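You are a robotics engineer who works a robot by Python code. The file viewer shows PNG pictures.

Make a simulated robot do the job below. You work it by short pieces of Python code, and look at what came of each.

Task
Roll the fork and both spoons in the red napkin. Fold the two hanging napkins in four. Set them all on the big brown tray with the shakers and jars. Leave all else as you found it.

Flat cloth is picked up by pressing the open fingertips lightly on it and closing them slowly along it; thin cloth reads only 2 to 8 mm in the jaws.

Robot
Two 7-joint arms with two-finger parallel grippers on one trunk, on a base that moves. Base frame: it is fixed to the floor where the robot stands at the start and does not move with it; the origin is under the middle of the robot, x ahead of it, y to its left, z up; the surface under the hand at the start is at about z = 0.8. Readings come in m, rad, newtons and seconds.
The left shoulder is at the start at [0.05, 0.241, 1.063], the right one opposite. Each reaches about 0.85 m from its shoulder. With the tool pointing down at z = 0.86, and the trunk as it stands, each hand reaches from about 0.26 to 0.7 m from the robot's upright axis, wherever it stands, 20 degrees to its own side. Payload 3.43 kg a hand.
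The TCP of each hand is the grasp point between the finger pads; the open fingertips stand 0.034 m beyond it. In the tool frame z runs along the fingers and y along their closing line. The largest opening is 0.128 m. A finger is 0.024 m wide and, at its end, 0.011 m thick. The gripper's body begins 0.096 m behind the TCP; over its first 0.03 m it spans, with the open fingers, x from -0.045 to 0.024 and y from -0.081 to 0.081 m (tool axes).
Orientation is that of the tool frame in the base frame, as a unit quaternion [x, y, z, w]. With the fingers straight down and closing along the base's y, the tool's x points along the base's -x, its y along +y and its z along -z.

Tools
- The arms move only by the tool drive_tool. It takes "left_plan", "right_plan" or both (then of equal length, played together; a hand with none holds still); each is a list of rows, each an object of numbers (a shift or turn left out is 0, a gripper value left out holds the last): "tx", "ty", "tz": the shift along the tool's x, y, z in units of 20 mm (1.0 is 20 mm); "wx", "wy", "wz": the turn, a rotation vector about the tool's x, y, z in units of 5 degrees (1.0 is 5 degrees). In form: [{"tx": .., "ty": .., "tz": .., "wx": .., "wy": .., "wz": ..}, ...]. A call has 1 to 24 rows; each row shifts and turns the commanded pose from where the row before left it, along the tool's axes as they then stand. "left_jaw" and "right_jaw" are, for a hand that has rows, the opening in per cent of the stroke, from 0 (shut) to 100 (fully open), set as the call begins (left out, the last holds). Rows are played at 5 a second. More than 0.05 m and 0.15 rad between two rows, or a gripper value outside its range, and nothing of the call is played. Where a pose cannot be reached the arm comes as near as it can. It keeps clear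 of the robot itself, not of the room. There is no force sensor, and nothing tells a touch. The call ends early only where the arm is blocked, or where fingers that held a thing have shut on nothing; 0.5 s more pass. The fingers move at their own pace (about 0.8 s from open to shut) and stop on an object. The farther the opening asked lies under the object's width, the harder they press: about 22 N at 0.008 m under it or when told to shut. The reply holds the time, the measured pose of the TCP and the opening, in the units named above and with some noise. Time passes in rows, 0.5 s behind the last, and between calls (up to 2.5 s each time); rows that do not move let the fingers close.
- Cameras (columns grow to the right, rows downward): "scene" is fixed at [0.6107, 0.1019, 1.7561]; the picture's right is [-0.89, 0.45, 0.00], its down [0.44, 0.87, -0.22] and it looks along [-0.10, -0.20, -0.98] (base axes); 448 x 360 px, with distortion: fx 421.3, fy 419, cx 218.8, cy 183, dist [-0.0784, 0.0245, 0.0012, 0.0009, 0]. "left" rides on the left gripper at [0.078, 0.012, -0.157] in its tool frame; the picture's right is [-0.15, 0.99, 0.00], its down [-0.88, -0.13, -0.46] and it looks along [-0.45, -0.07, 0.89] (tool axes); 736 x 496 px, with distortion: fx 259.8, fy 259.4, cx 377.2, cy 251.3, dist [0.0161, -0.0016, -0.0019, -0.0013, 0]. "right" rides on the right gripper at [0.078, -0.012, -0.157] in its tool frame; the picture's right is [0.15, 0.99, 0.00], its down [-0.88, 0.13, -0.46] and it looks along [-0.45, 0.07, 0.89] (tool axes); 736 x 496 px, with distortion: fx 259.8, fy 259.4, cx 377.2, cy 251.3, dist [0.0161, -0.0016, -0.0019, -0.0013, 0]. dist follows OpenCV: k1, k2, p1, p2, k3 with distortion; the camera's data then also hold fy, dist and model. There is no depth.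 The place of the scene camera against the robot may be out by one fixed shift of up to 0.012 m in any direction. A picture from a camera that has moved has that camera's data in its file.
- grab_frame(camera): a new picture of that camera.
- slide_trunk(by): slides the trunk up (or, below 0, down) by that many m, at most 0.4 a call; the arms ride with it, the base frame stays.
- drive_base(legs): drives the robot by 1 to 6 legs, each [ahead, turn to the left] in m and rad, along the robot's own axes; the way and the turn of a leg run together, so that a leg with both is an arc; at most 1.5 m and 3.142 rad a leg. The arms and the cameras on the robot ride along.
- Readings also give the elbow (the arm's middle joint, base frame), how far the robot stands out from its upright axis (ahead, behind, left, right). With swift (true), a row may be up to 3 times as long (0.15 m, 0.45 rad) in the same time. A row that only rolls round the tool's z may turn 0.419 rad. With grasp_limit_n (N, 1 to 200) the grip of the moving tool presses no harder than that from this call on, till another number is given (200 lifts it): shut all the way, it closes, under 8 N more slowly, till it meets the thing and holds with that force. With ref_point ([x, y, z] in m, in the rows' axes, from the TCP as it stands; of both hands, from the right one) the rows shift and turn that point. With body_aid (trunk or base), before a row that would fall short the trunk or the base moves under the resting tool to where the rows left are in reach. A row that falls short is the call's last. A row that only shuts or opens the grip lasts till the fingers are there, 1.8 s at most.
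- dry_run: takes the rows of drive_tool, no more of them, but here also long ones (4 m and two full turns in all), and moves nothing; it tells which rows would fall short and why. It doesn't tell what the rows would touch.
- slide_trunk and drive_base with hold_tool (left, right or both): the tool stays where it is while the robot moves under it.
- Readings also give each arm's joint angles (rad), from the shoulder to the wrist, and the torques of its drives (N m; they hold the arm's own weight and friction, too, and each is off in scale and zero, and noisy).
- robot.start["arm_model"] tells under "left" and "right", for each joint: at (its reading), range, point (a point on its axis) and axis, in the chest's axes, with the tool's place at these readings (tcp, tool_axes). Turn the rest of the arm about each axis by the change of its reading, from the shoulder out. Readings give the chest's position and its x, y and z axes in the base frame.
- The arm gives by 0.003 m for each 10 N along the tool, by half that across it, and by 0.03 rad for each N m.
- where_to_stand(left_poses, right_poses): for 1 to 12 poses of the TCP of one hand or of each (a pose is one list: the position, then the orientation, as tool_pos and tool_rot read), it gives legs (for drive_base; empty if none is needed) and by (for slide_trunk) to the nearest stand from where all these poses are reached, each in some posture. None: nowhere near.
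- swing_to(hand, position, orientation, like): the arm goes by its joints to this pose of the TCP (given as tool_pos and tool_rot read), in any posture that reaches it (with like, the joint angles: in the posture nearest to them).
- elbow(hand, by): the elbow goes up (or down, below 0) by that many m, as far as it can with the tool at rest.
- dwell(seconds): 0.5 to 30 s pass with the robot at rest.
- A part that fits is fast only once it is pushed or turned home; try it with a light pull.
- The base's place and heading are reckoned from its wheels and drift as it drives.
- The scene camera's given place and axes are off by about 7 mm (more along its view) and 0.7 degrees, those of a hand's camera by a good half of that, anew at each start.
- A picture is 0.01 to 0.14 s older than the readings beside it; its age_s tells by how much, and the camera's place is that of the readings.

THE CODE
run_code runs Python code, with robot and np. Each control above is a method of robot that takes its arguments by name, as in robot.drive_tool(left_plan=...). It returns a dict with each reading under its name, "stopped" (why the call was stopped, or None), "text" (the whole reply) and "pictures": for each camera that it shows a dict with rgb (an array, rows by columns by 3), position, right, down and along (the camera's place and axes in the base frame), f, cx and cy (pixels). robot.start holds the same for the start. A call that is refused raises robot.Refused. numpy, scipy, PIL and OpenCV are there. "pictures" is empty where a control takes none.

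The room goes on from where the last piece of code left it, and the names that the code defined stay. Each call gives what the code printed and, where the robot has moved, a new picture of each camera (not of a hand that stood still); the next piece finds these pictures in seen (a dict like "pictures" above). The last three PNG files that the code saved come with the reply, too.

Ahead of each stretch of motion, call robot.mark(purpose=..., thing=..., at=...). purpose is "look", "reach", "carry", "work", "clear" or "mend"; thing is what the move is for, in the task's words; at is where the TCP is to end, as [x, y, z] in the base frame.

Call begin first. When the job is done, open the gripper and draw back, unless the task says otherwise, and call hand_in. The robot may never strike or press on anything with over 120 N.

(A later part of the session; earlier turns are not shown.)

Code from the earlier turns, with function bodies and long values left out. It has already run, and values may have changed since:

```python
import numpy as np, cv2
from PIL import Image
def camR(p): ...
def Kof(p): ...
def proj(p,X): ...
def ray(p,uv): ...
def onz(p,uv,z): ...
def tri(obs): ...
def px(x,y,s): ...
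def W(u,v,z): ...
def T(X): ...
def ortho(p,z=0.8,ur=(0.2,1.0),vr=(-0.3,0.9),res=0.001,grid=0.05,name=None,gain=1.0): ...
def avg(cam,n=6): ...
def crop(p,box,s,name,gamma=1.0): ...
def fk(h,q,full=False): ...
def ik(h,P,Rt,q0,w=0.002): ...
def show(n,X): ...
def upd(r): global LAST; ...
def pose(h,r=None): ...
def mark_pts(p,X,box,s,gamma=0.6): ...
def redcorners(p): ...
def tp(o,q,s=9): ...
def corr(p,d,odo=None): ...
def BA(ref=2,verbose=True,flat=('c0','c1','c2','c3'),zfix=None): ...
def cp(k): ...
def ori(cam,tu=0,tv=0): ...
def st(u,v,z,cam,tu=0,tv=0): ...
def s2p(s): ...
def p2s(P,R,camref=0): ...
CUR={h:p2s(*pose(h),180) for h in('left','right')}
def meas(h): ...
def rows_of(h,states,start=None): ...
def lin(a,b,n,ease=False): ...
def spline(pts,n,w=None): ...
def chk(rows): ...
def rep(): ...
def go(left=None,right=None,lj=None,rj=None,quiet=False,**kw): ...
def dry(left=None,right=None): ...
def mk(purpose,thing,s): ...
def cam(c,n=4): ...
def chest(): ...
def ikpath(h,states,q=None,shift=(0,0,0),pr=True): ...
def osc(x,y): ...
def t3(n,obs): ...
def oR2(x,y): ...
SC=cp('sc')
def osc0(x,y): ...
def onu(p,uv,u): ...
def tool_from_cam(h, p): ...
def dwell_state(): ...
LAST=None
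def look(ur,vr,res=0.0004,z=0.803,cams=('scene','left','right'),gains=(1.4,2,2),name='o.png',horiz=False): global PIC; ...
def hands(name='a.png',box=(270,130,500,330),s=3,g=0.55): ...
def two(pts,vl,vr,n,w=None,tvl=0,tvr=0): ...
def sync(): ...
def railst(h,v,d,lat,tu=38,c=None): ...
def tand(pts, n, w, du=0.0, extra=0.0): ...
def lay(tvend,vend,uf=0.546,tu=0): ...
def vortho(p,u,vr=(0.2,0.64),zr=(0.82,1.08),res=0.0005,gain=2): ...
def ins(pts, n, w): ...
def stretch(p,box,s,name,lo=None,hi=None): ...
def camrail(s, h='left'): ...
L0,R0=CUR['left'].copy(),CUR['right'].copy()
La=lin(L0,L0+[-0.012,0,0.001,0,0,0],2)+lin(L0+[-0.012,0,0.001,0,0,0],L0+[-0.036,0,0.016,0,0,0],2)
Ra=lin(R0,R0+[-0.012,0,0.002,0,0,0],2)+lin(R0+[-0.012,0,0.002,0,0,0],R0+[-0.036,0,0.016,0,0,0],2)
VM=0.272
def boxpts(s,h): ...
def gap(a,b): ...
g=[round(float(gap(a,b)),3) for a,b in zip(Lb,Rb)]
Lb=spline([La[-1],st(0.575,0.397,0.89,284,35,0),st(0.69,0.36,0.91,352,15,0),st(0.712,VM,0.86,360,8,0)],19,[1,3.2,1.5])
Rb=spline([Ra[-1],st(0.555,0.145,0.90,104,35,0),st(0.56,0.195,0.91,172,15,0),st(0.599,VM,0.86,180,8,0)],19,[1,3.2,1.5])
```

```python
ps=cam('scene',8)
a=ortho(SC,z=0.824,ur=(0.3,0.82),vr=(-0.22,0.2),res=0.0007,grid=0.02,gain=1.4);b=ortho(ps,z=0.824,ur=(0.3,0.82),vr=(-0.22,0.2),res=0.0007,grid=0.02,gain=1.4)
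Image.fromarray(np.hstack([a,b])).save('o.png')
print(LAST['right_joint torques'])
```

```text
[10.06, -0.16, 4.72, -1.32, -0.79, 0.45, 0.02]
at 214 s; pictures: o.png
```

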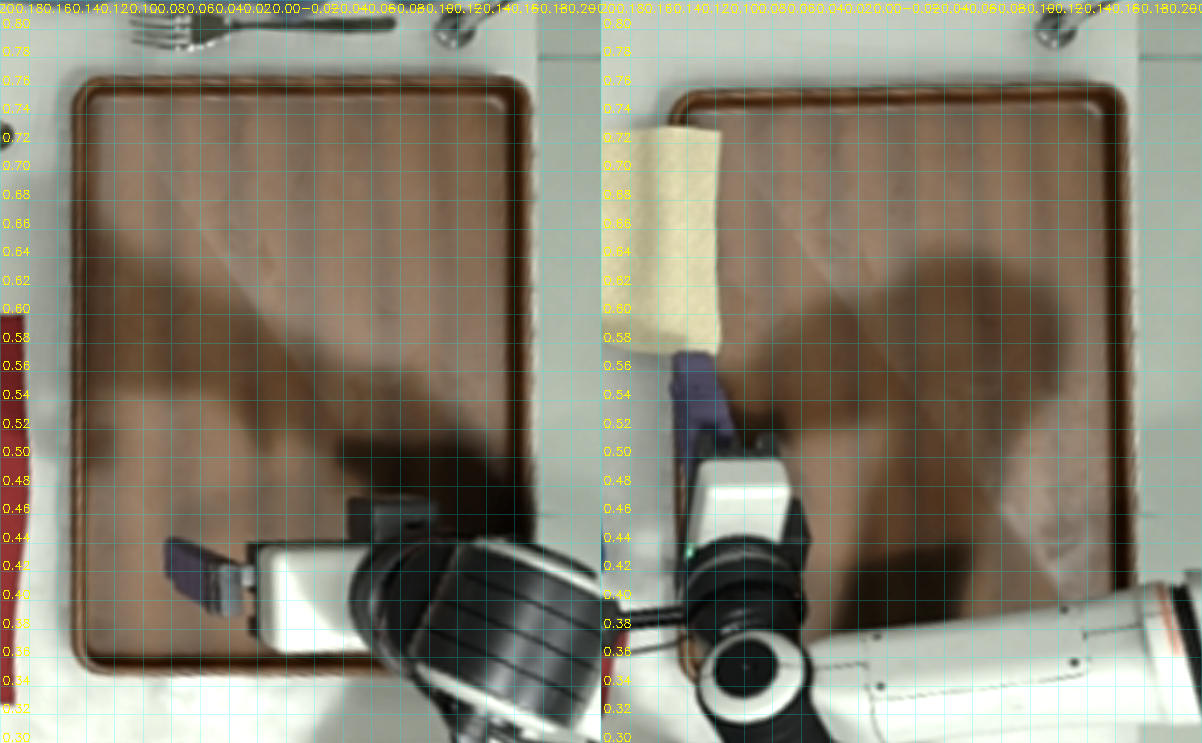

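```python
VM=0.261
Lb=spline([CUR['left'],st(0.575,0.397,0.89,284,35,0),st(0.69,0.35,0.91,352,15,0),st(0.712,VM,0.845,360,8,0)],19,[1,3.2,1.6])
Rb=spline([CUR['right'],st(0.555,0.145,0.90,104,35,0),st(0.56,0.185,0.91,172,15,0),st(0.599,VM,0.845,180,8,0)],19,[1,3.2,1.6])
print([round(float(gap(a,b)),3) for a,b in zip(Lb,Rb)],[round(float(camrail(s)),3) for s in Lb][-4:])
dry(Lb,Rb)
mk('reach','beige napkin',st(0.712,VM,0.8025,360,8,0))
go(Lb,Rb,lj=42,rj=42)
look((0.54,0.78),(0.08,0.46),res=0.0006,z=0.804,cams=('scene','left','right'),gains=(1.3,1.6,1.6))
crop(PIC['scene'],(30,150,280,360),5,'s.png',0.8)
```

```text
[0.06, 0.055, 0.054, 0.066, 0.087, 0.075, 0.079, 0.071, 0.063, 0.067, 0.062, 0.049, 0.032, 0.021, 0.028, 0.034, 0.027, 0.028, 0.018] [0.063, 0.045, 0.027, 0.014]
every row is in reach
left at [0.7117 0.2597 0.8461] [360.    8.   -0.1] err mm [-0.3 -1.3  1.1] [ 0.   0.  -0.1] w 0.0422 q [1.798, 0.033, -1.847, 0.922, -1.332, 1.405, 0.831]
right at [0.5987 0.2607 0.8448] [180.    7.9   0. ] err mm [-0.3 -0.3 -0.2] [ 0.  -0.1  0. ] w 0.0422 q [1.897, 0.099, -1.84, 1.435, -1.347, 1.358, -1.829]
at 219 s; pictures: scene, right, left, o.png, s.png
```

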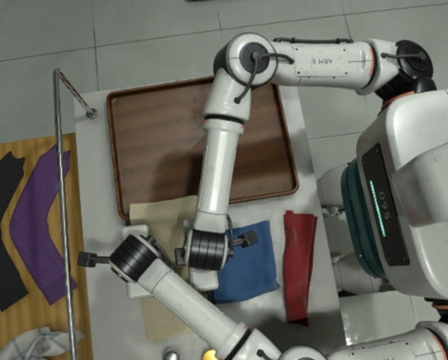

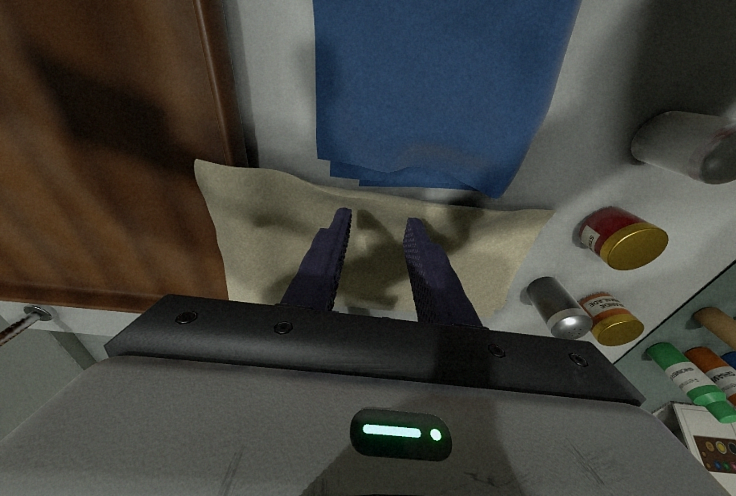

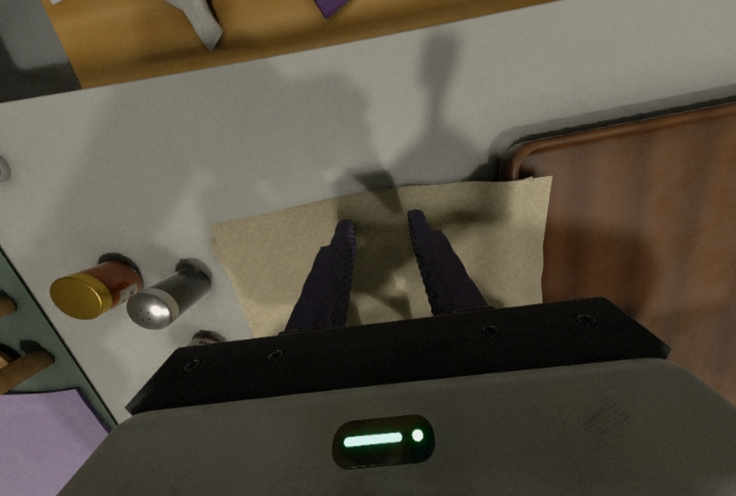

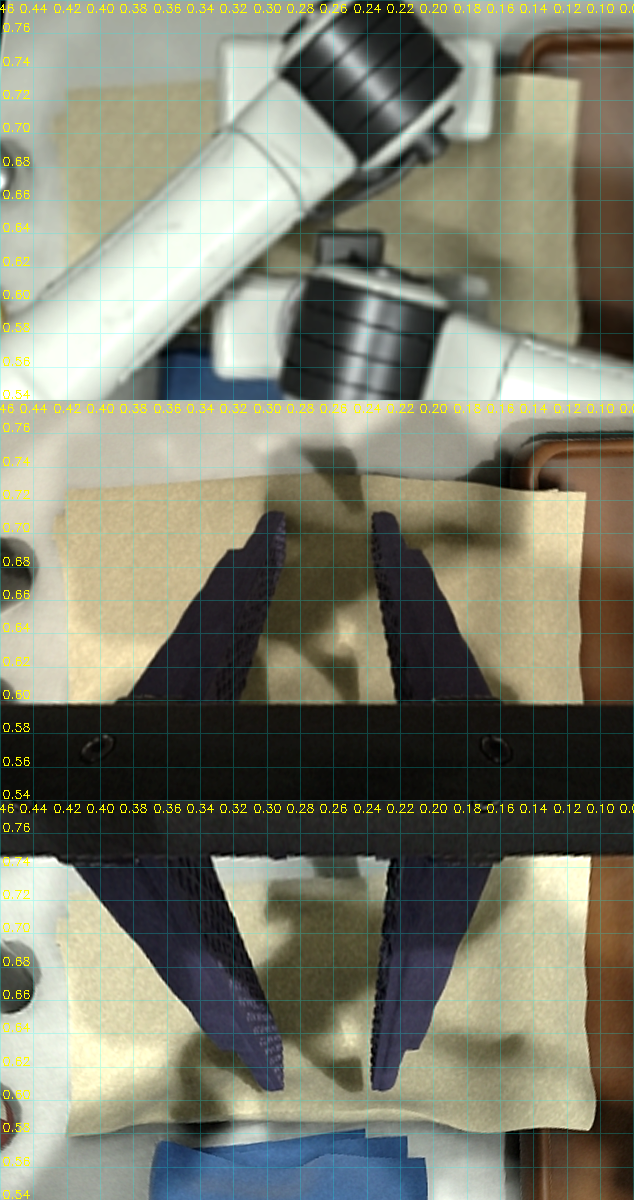

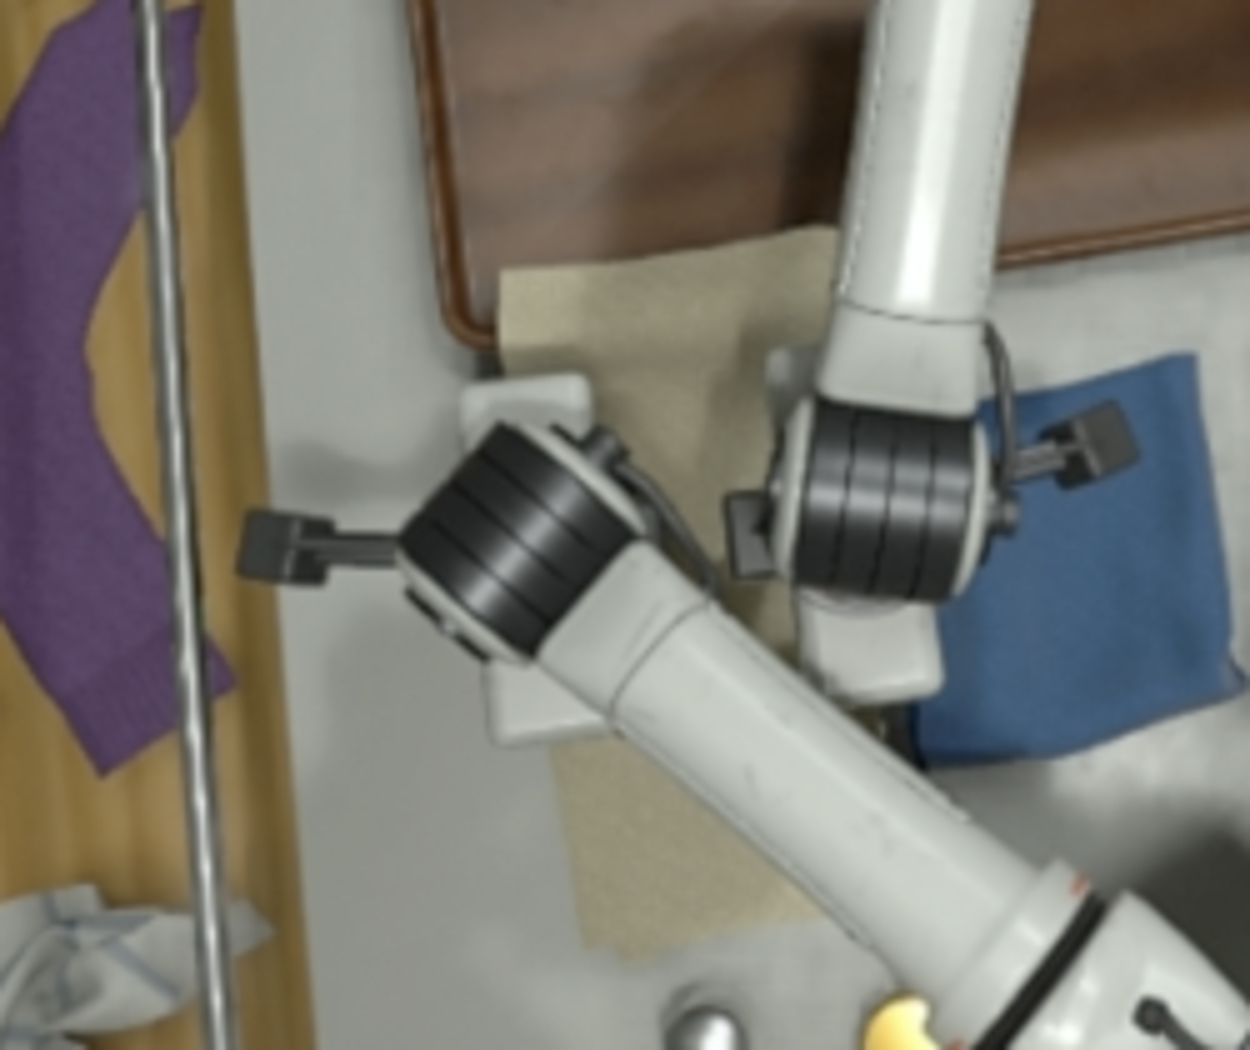

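```python
gL=st(0.713,VM+0.001,0.8022,360,7.5,0);gR=st(0.601,VM,0.8018,180,7.5,0)
Lp=lin(CUR['left'],gL,4,True);Rp=lin(CUR['right'],gR,4,True)
print(camrail(gL),[round(float(camrail(s)),3) for s in Lp]);dry(Lp,Rp)
t0=(LAST['left_joint torques'],LAST['right_joint torques'])
go(Lp,Rp)
print(t0,LAST['left_joint torques'],LAST['right_joint torques'])
hands('a.png',box=(280,130,490,330),s=3,g=0.5)
```

```text
0.016816609558712538 [0.015, 0.015, 0.016, 0.017]
every row is in reach
left at [0.7126 0.2601 0.8044] [360.1   7.6  -0.1] err mm [-0.4 -1.9  2.2] [ 0.1  0.1 -0.1] w 0.0422 q [1.726, 0.026, -1.873, 0.913, -1.361, 1.346, 0.833]
right at [0.6001 0.2607 0.8037] [180.    7.5   0.1] err mm [-0.9 -0.3  1.9] [0.  0.  0.1] w 0.0422 q [1.826, 0.091, -1.881, 1.433, -1.401, 1.297, -1.815]
([10.89, -0.09, 6.02, -2.63, -0.02, -0.1, 0.06], [12.97, 1.81, 5.69, -2.58, -0.14, 0.1, -0.01]) [9.61, -0.99, 5.45, -2.33, 0.0, -0.12, 0.09] [11.58, 1.37, 4.48, -1.06, 0.06, 0.1, 0.05]
at 220 s; pictures: scene, right, left, a.png
```

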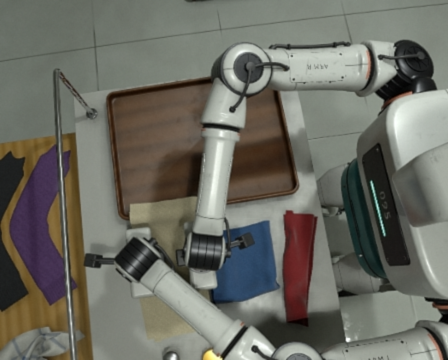

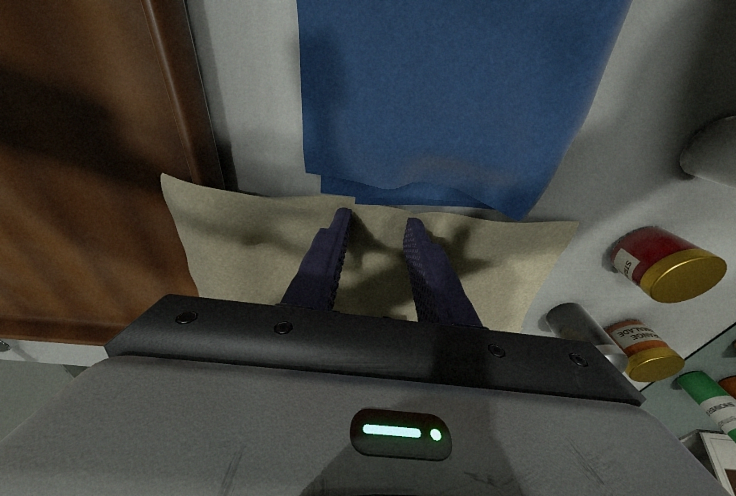

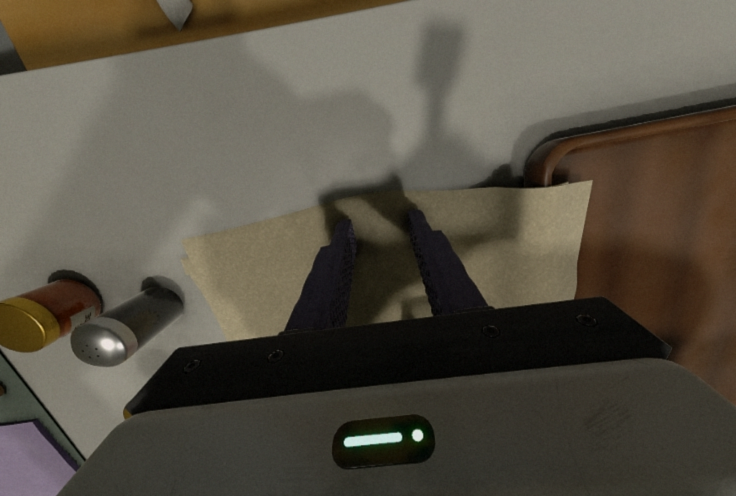

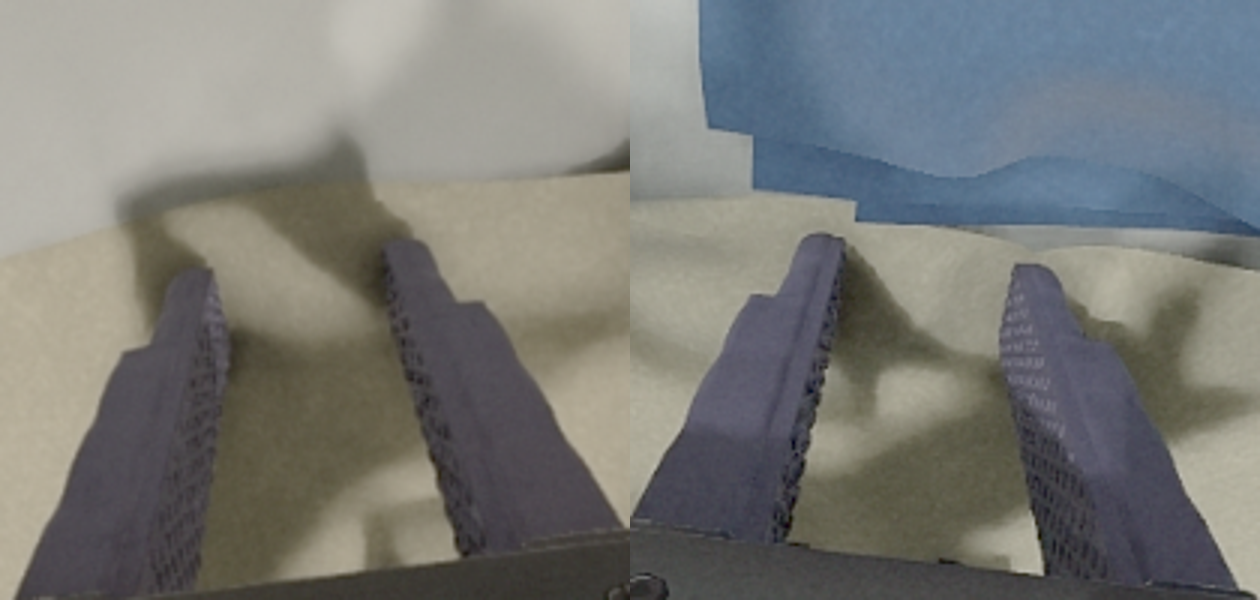

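```python
gL2=gL+[0,0,-0.0007,0,0,0]
mk('work','beige napkin',gL2)
go([gL2]*10,[gR]*10,lj=0,rj=0,grasp_limit_n=7.5)
hands('a.png',box=(250,130,520,330),s=3,g=0.5)
```

```text
left at [0.7128 0.2605 0.8043] [360.1   7.6   0.3] err mm [-0.2 -1.5  2.8] [0.1 0.1 0.3] w 0.0023 q [1.726, 0.021, -1.874, 0.908, -1.363, 1.349, 0.833]
right at [0.6007 0.2609 0.8039] [180.1   7.8  -0.1] err mm [-0.3 -0.1  2.1] [ 0.1  0.3 -0.1] w 0.0043 q [1.827, 0.087, -1.881, 1.431, -1.405, 1.3, -1.813]
at 225 s; pictures: scene, right, left, a.png
```

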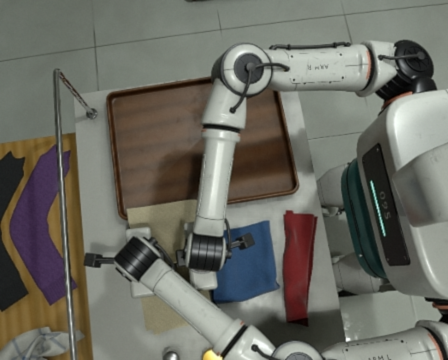

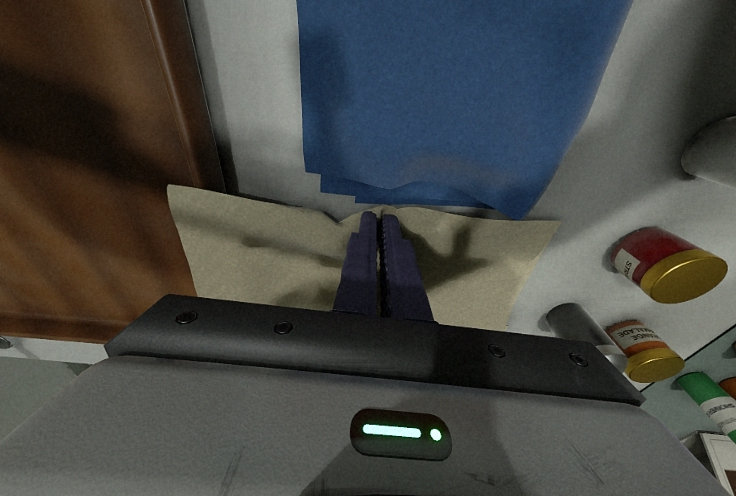

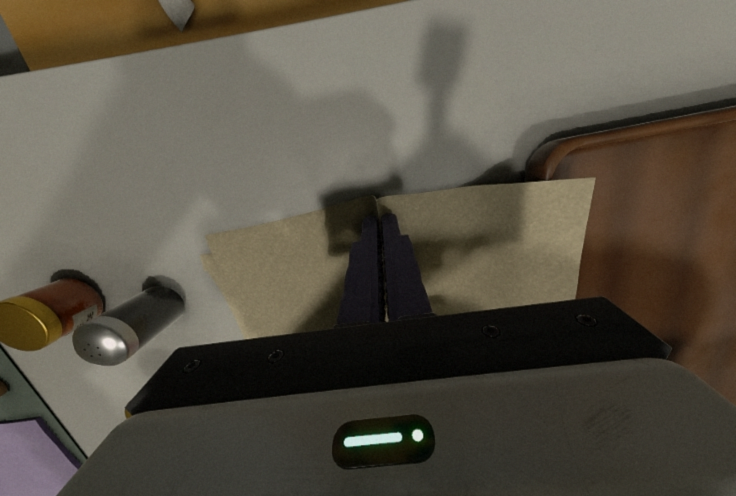

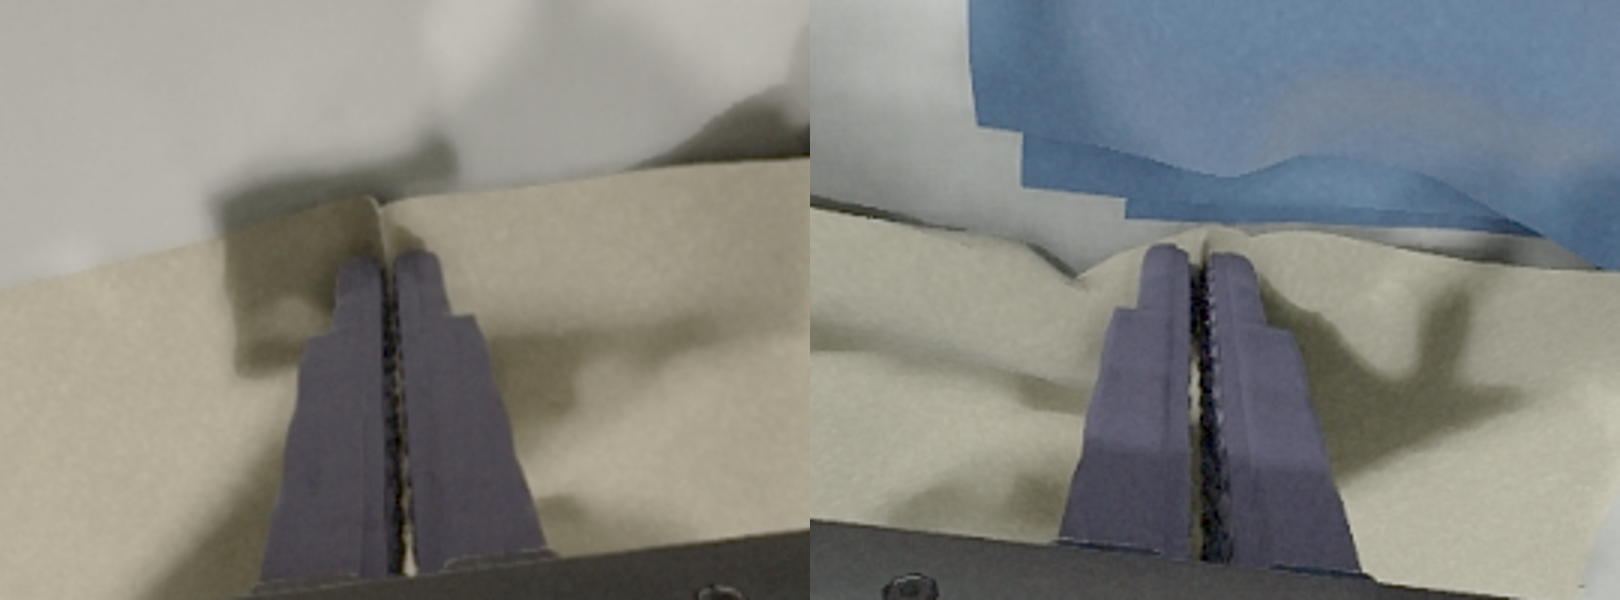

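```python
def tand2(pts,n,w,off=None):
    # pts: (u of far hand, v, z, tu, tv)
    off=CUR['right'][:3]-CUR['left'][:3] if off is None else np.array(off)
    Lp=spline([CUR['left']]+[st(u,v,z,CUR['left'][3],a,t) for u,v,z,a,t in pts],n,w)
    Rp=spline([CUR['right']]+[st(u+off[0],v+off[1],z+off[2],CUR['right'][3],a,t) for u,v,z,a,t in pts],n,w)
    return Lp,Rp
Lp,Rp=tand2([(0.711,0.262,0.82,7.5,0),(0.709,0.262,0.90,7.5,0),(0.695,0.255,0.975,7.5,-5)],12,[1,2.5,2.2])
print([round(float(camrail(s)),3) for s in Lp]);dry(Lp,Rp)
go([CUR['left']]*2+Lp,[CUR['right']]*2+Rp,lj=0,rj=0,grasp_limit_n=200)
hands('a.png',box=(270,130,500,330),s=3,g=0.5)
ps=cam('scene',6);crop(ps,(60,170,260,360),5,'s.png',0.8)
```

```text
[0.017, 0.017, 0.015, 0.014, 0.02, 0.032, 0.047, 0.062, 0.078, 0.094, 0.111, 0.127]
every row is in reach
left at [0.695  0.2532 0.9769] [360.2   7.7  -4.9] err mm [-0.  -1.8  1.9] [0.2 0.2 0.1] w 0.002 q [1.976, 0.051, -1.707, 0.857, -1.223, 1.595, 0.778]
right at [0.5821 0.2533 0.9757] [180.1   7.4  -4.8] err mm [-0.9 -0.7  0.4] [ 0.1 -0.1  0.2] w 0.0019 q [2.1, 0.042, -1.709, 1.278, -1.183, 1.66, -1.908]
at 229 s; pictures: scene, right, left, a.png, s.png
```

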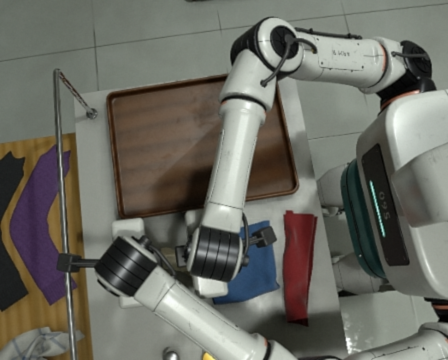

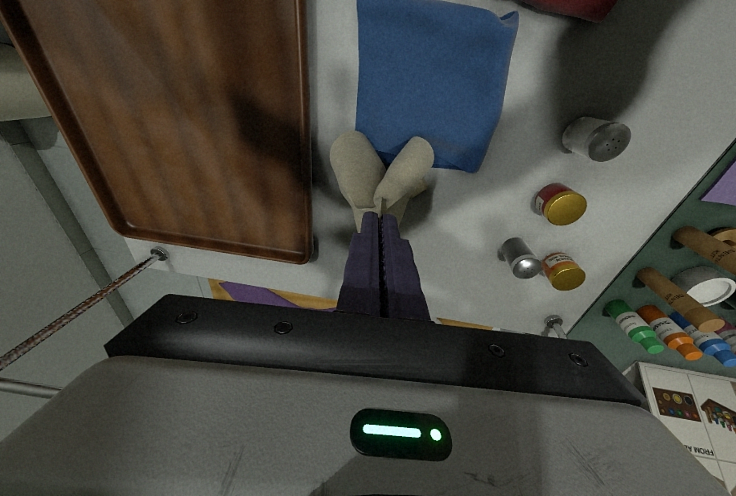

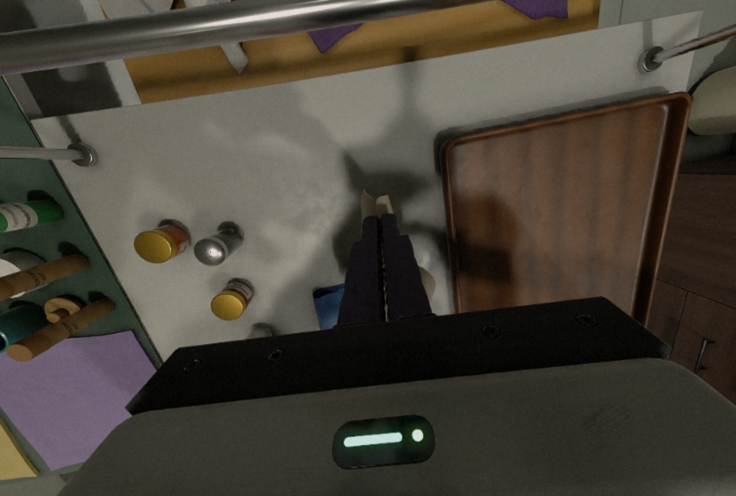

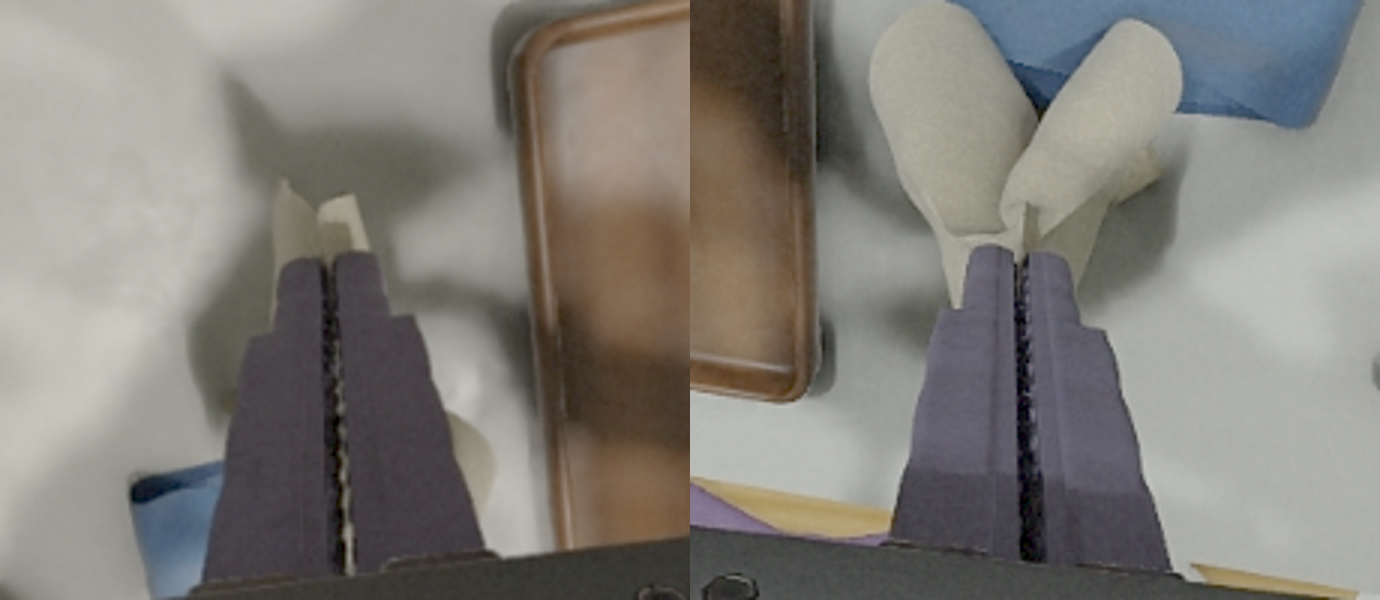

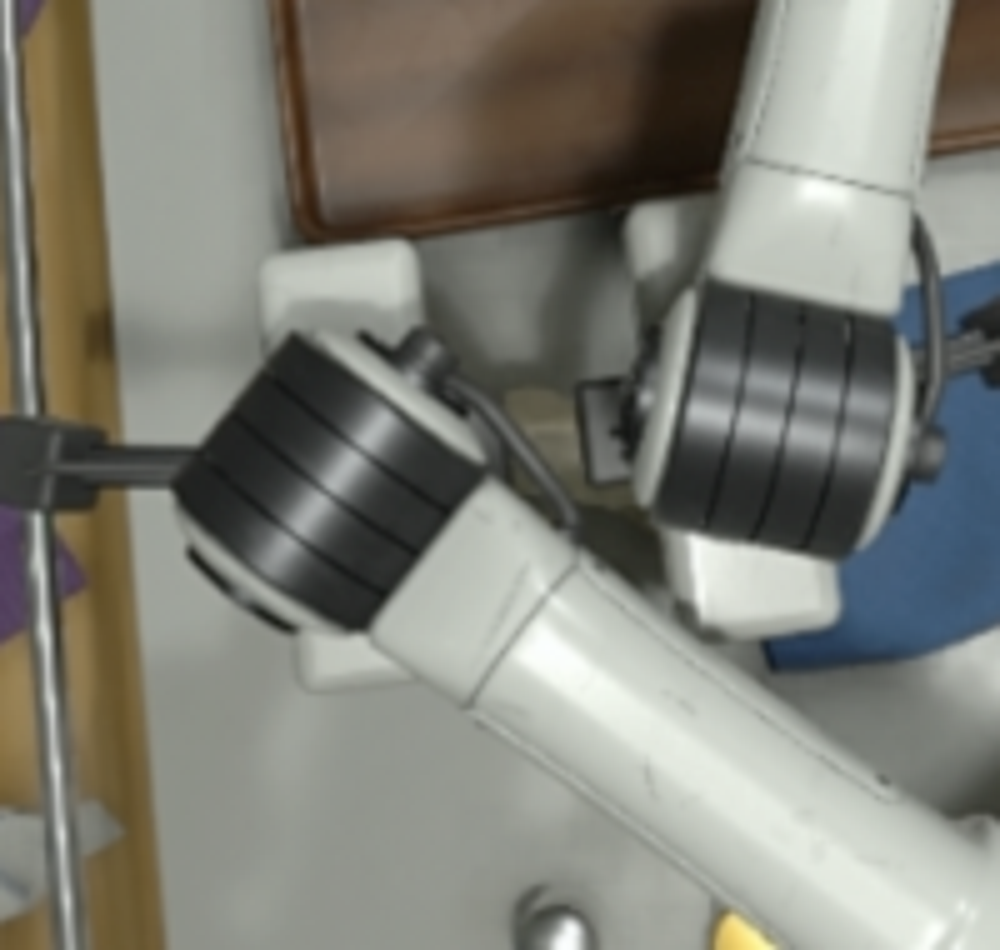

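```python
pl=cam('left',12);pr=cam('right',12)
stretch(pr,(310,110,460,260),8,'b.png',20,150)
stretch(pl,(310,130,470,330),6,'a.png',15,130)
print(T(pl['position']),T(pr['position']))
for nm,uv in (('lobe R tip',(350,131)),('lobe L tip',(420,136)),('small corner',(425,188))):
    print(nm,[np.round(T(onz(pr,uv,z)),3) for z in (0.81,0.84,0.88,0.92)])
for nm,uv in (('far corner L',(365,190)),('far corner R',(386,195))):
    print(nm,[np.round(T(onz(pl,uv,z)),3) for z in (0.81,0.84,0.88,0.92,0.98)])
```

```text
[0.74224885 0.26507453 1.17267035] [0.48489497 0.25670134 1.15465346]
lobe R tip [array([0.547, 0.199, 0.81 ]), array([0.542, 0.204, 0.84 ]), array([0.534, 0.211, 0.88 ]), array([0.527, 0.217, 0.92 ])]
lobe L tip [array([0.539, 0.284, 0.81 ]), array([0.534, 0.282, 0.84 ]), array([0.528, 0.279, 0.88 ]), array([0.522, 0.276, 0.92 ])]
small corner [array([0.601, 0.306, 0.81 ]), array([0.591, 0.302, 0.84 ]), array([0.577, 0.296, 0.88 ]), array([0.564, 0.29 , 0.92 ])]
far corner L [array([0.709, 0.26 , 0.81 ]), array([0.711, 0.261, 0.84 ]), array([0.715, 0.261, 0.88 ]), array([0.719, 0.262, 0.92 ]), array([0.724, 0.263, 0.98 ])]
far corner R [array([0.697, 0.233, 0.81 ]), array([0.701, 0.236, 0.84 ]), array([0.706, 0.239, 0.88 ]), array([0.711, 0.243, 0.92 ]), array([0.718, 0.248, 0.98 ])]
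at 229 s; pictures: b.png, a.png
```

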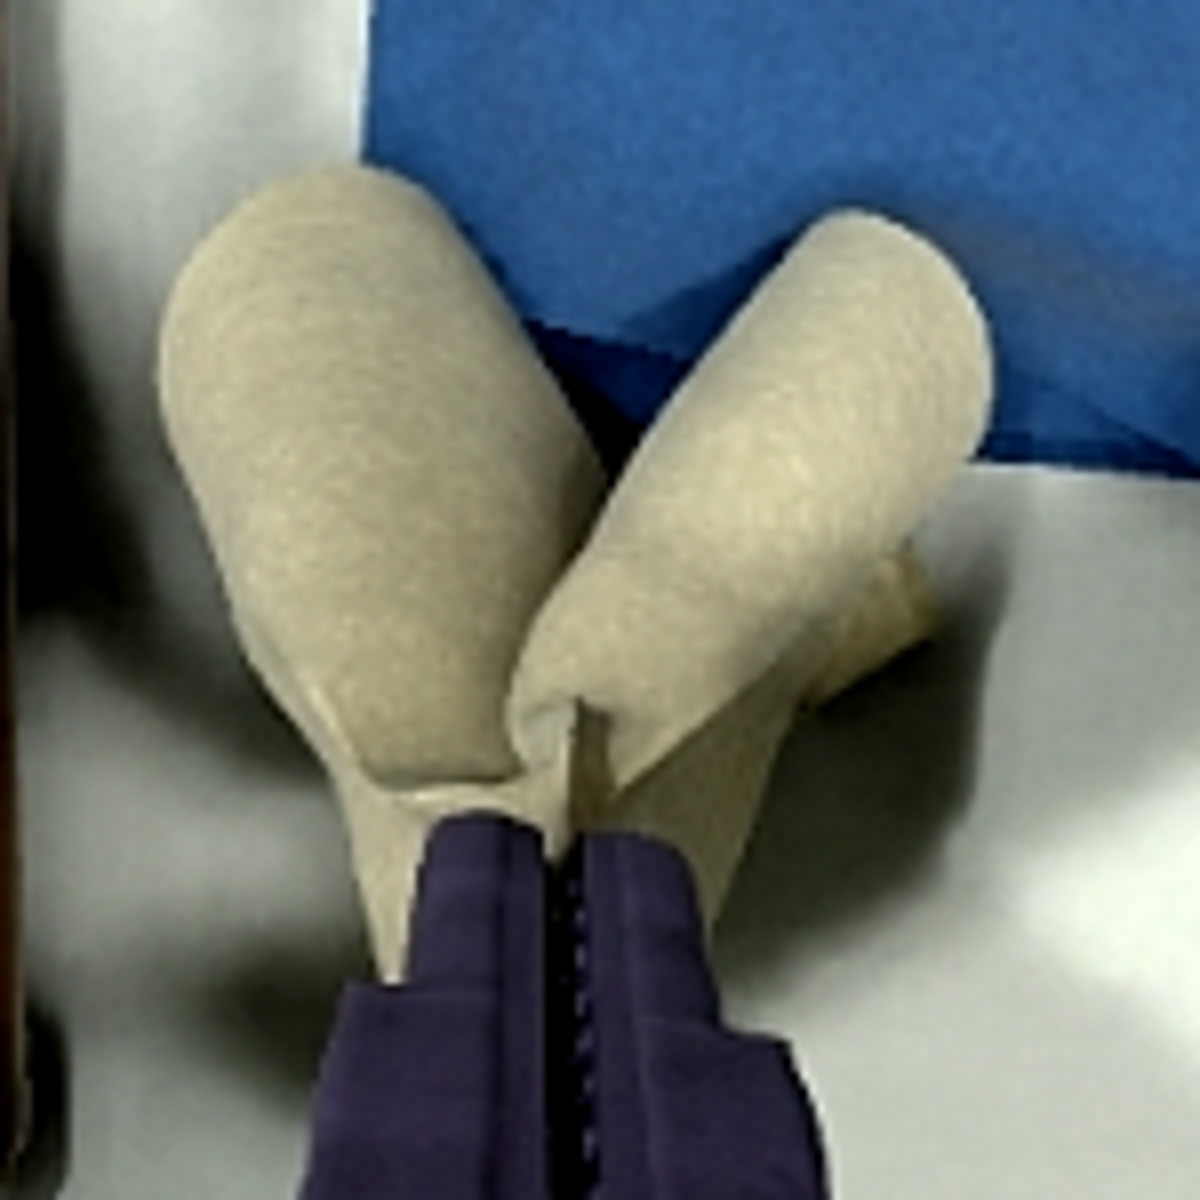

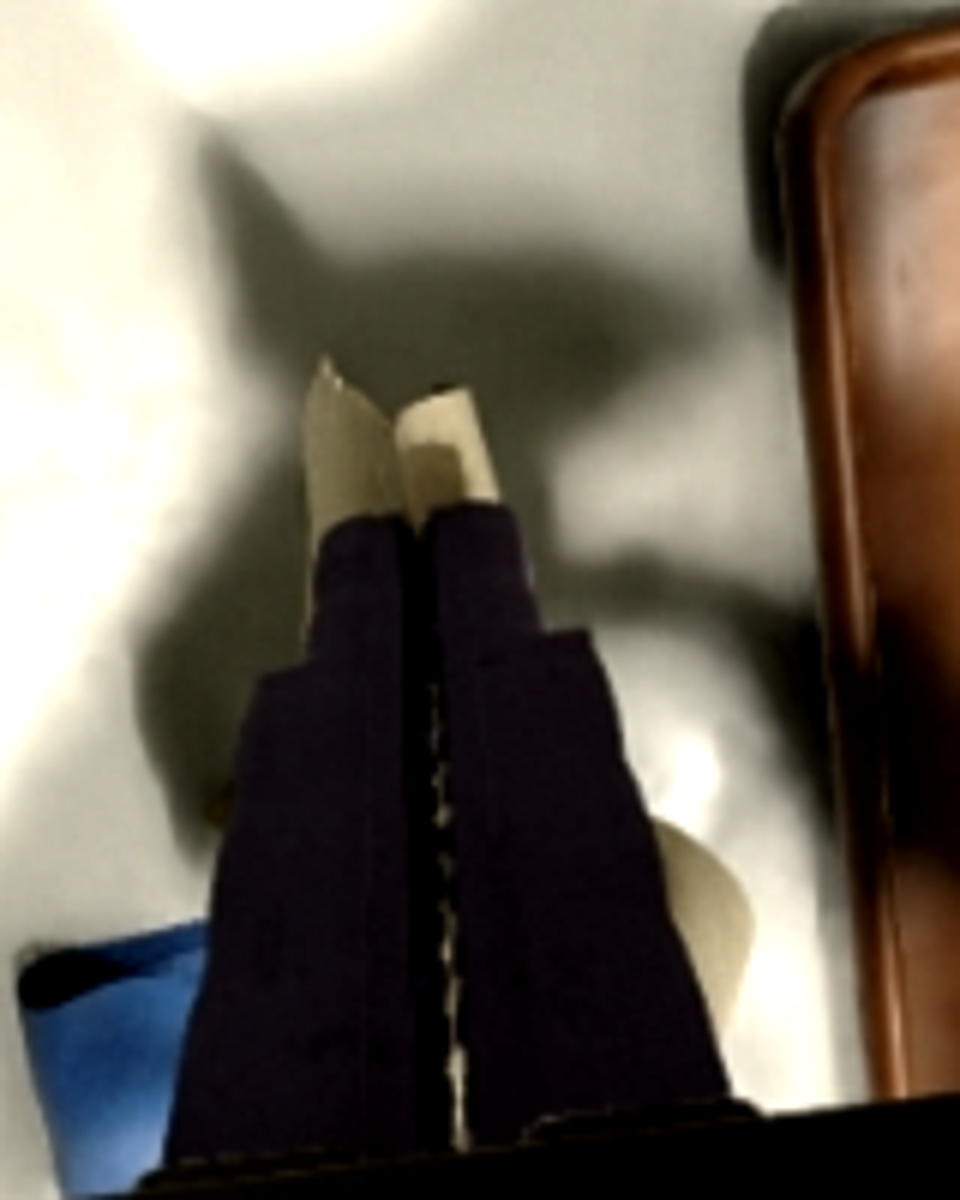

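```python
Lp,Rp=tand2([(0.726,0.262,0.970,13,-8),(0.732,0.225,0.946,13,-13),(0.732,0.18,0.91,13,-18),(0.732,0.135,0.868,13,-22),(0.732,0.112,0.848,13,-24)],14,[1.3,1.2,1.4,1.5,0.9],off=(-0.114,0,0))
print([round(float(camrail(s)),3) for s in Lp]);print([round(float(gap(a,b)),3) for a,b in zip(Lp,Rp)]);dry(Lp,Rp)
```

```text
[0.128, 0.127, 0.124, 0.115, 0.103, 0.091, 0.078, 0.065, 0.051, 0.037, 0.024, 0.013, 0.007, 0.01]
[0.017, 0.016, 0.015, 0.016, 0.016, 0.016, 0.017, 0.017, 0.017, 0.018, 0.018, 0.018, 0.018, 0.019]
every row is in reach
at 229 s; pictures: scene
```

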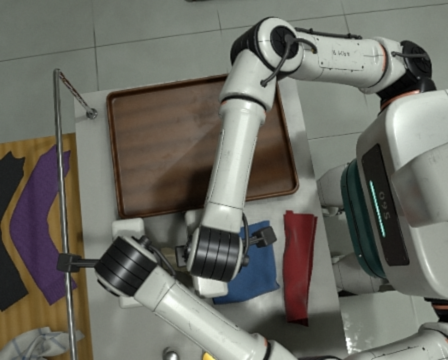

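```python
Lp,Rp=tand2([(0.724,0.262,0.970,13,-8),(0.728,0.225,0.946,14,-13),(0.727,0.18,0.91,15,-18),(0.725,0.135,0.868,15,-22),(0.724,0.112,0.85,15,-24)],14,[1.3,1.2,1.4,1.5,0.9],off=(-0.115,0,0))
c=[round(float(camrail(s)),3) for s in Lp];print(c);print([round(float(gap(a,b)),3) for a,b in zip(Lp,Rp)]);dry(Lp,Rp)
assert min(c)>0.015
mk('mend','beige napkin',Lp[-1])
go(Lp,Rp)
look((0.5,0.8),(0.06,0.42),res=0.0006,z=0.804,cams=('scene','left','right'),gains=(1.3,1.9,1.9),horiz=True)
crop(PIC['left'],(150,80,450,330),4,'a.png',0.55);crop(PIC['right'],(330,60,630,330),4,'b.png',0.55)
```

```text
[0.128, 0.127, 0.124, 0.117, 0.105, 0.094, 0.082, 0.07, 0.057, 0.044, 0.033, 0.025, 0.021, 0.022]
[0.018, 0.017, 0.016, 0.016, 0.016, 0.016, 0.016, 0.017, 0.017, 0.017, 0.018, 0.018, 0.018, 0.019]
every row is in reach
left at [0.7235 0.1098 0.8508] [360.2  15.2 -24.1] err mm [-0.5 -2.2  0.8] [ 0.2  0.2 -0.1] w 0.002 q [1.693, -0.033, -1.723, 0.918, -1.309, 1.033, 0.836]
right at [0.6084 0.1107 0.8499] [179.9  14.8 -24.1] err mm [-0.6 -1.3 -0.1] [-0.1 -0.2 -0.1] w 0.002 q [2.012, 0.18, -2.035, 1.625, -1.473, 1.559, -1.733]
at 233 s; pictures: scene, right, left, o.png, a.png, b.png
```

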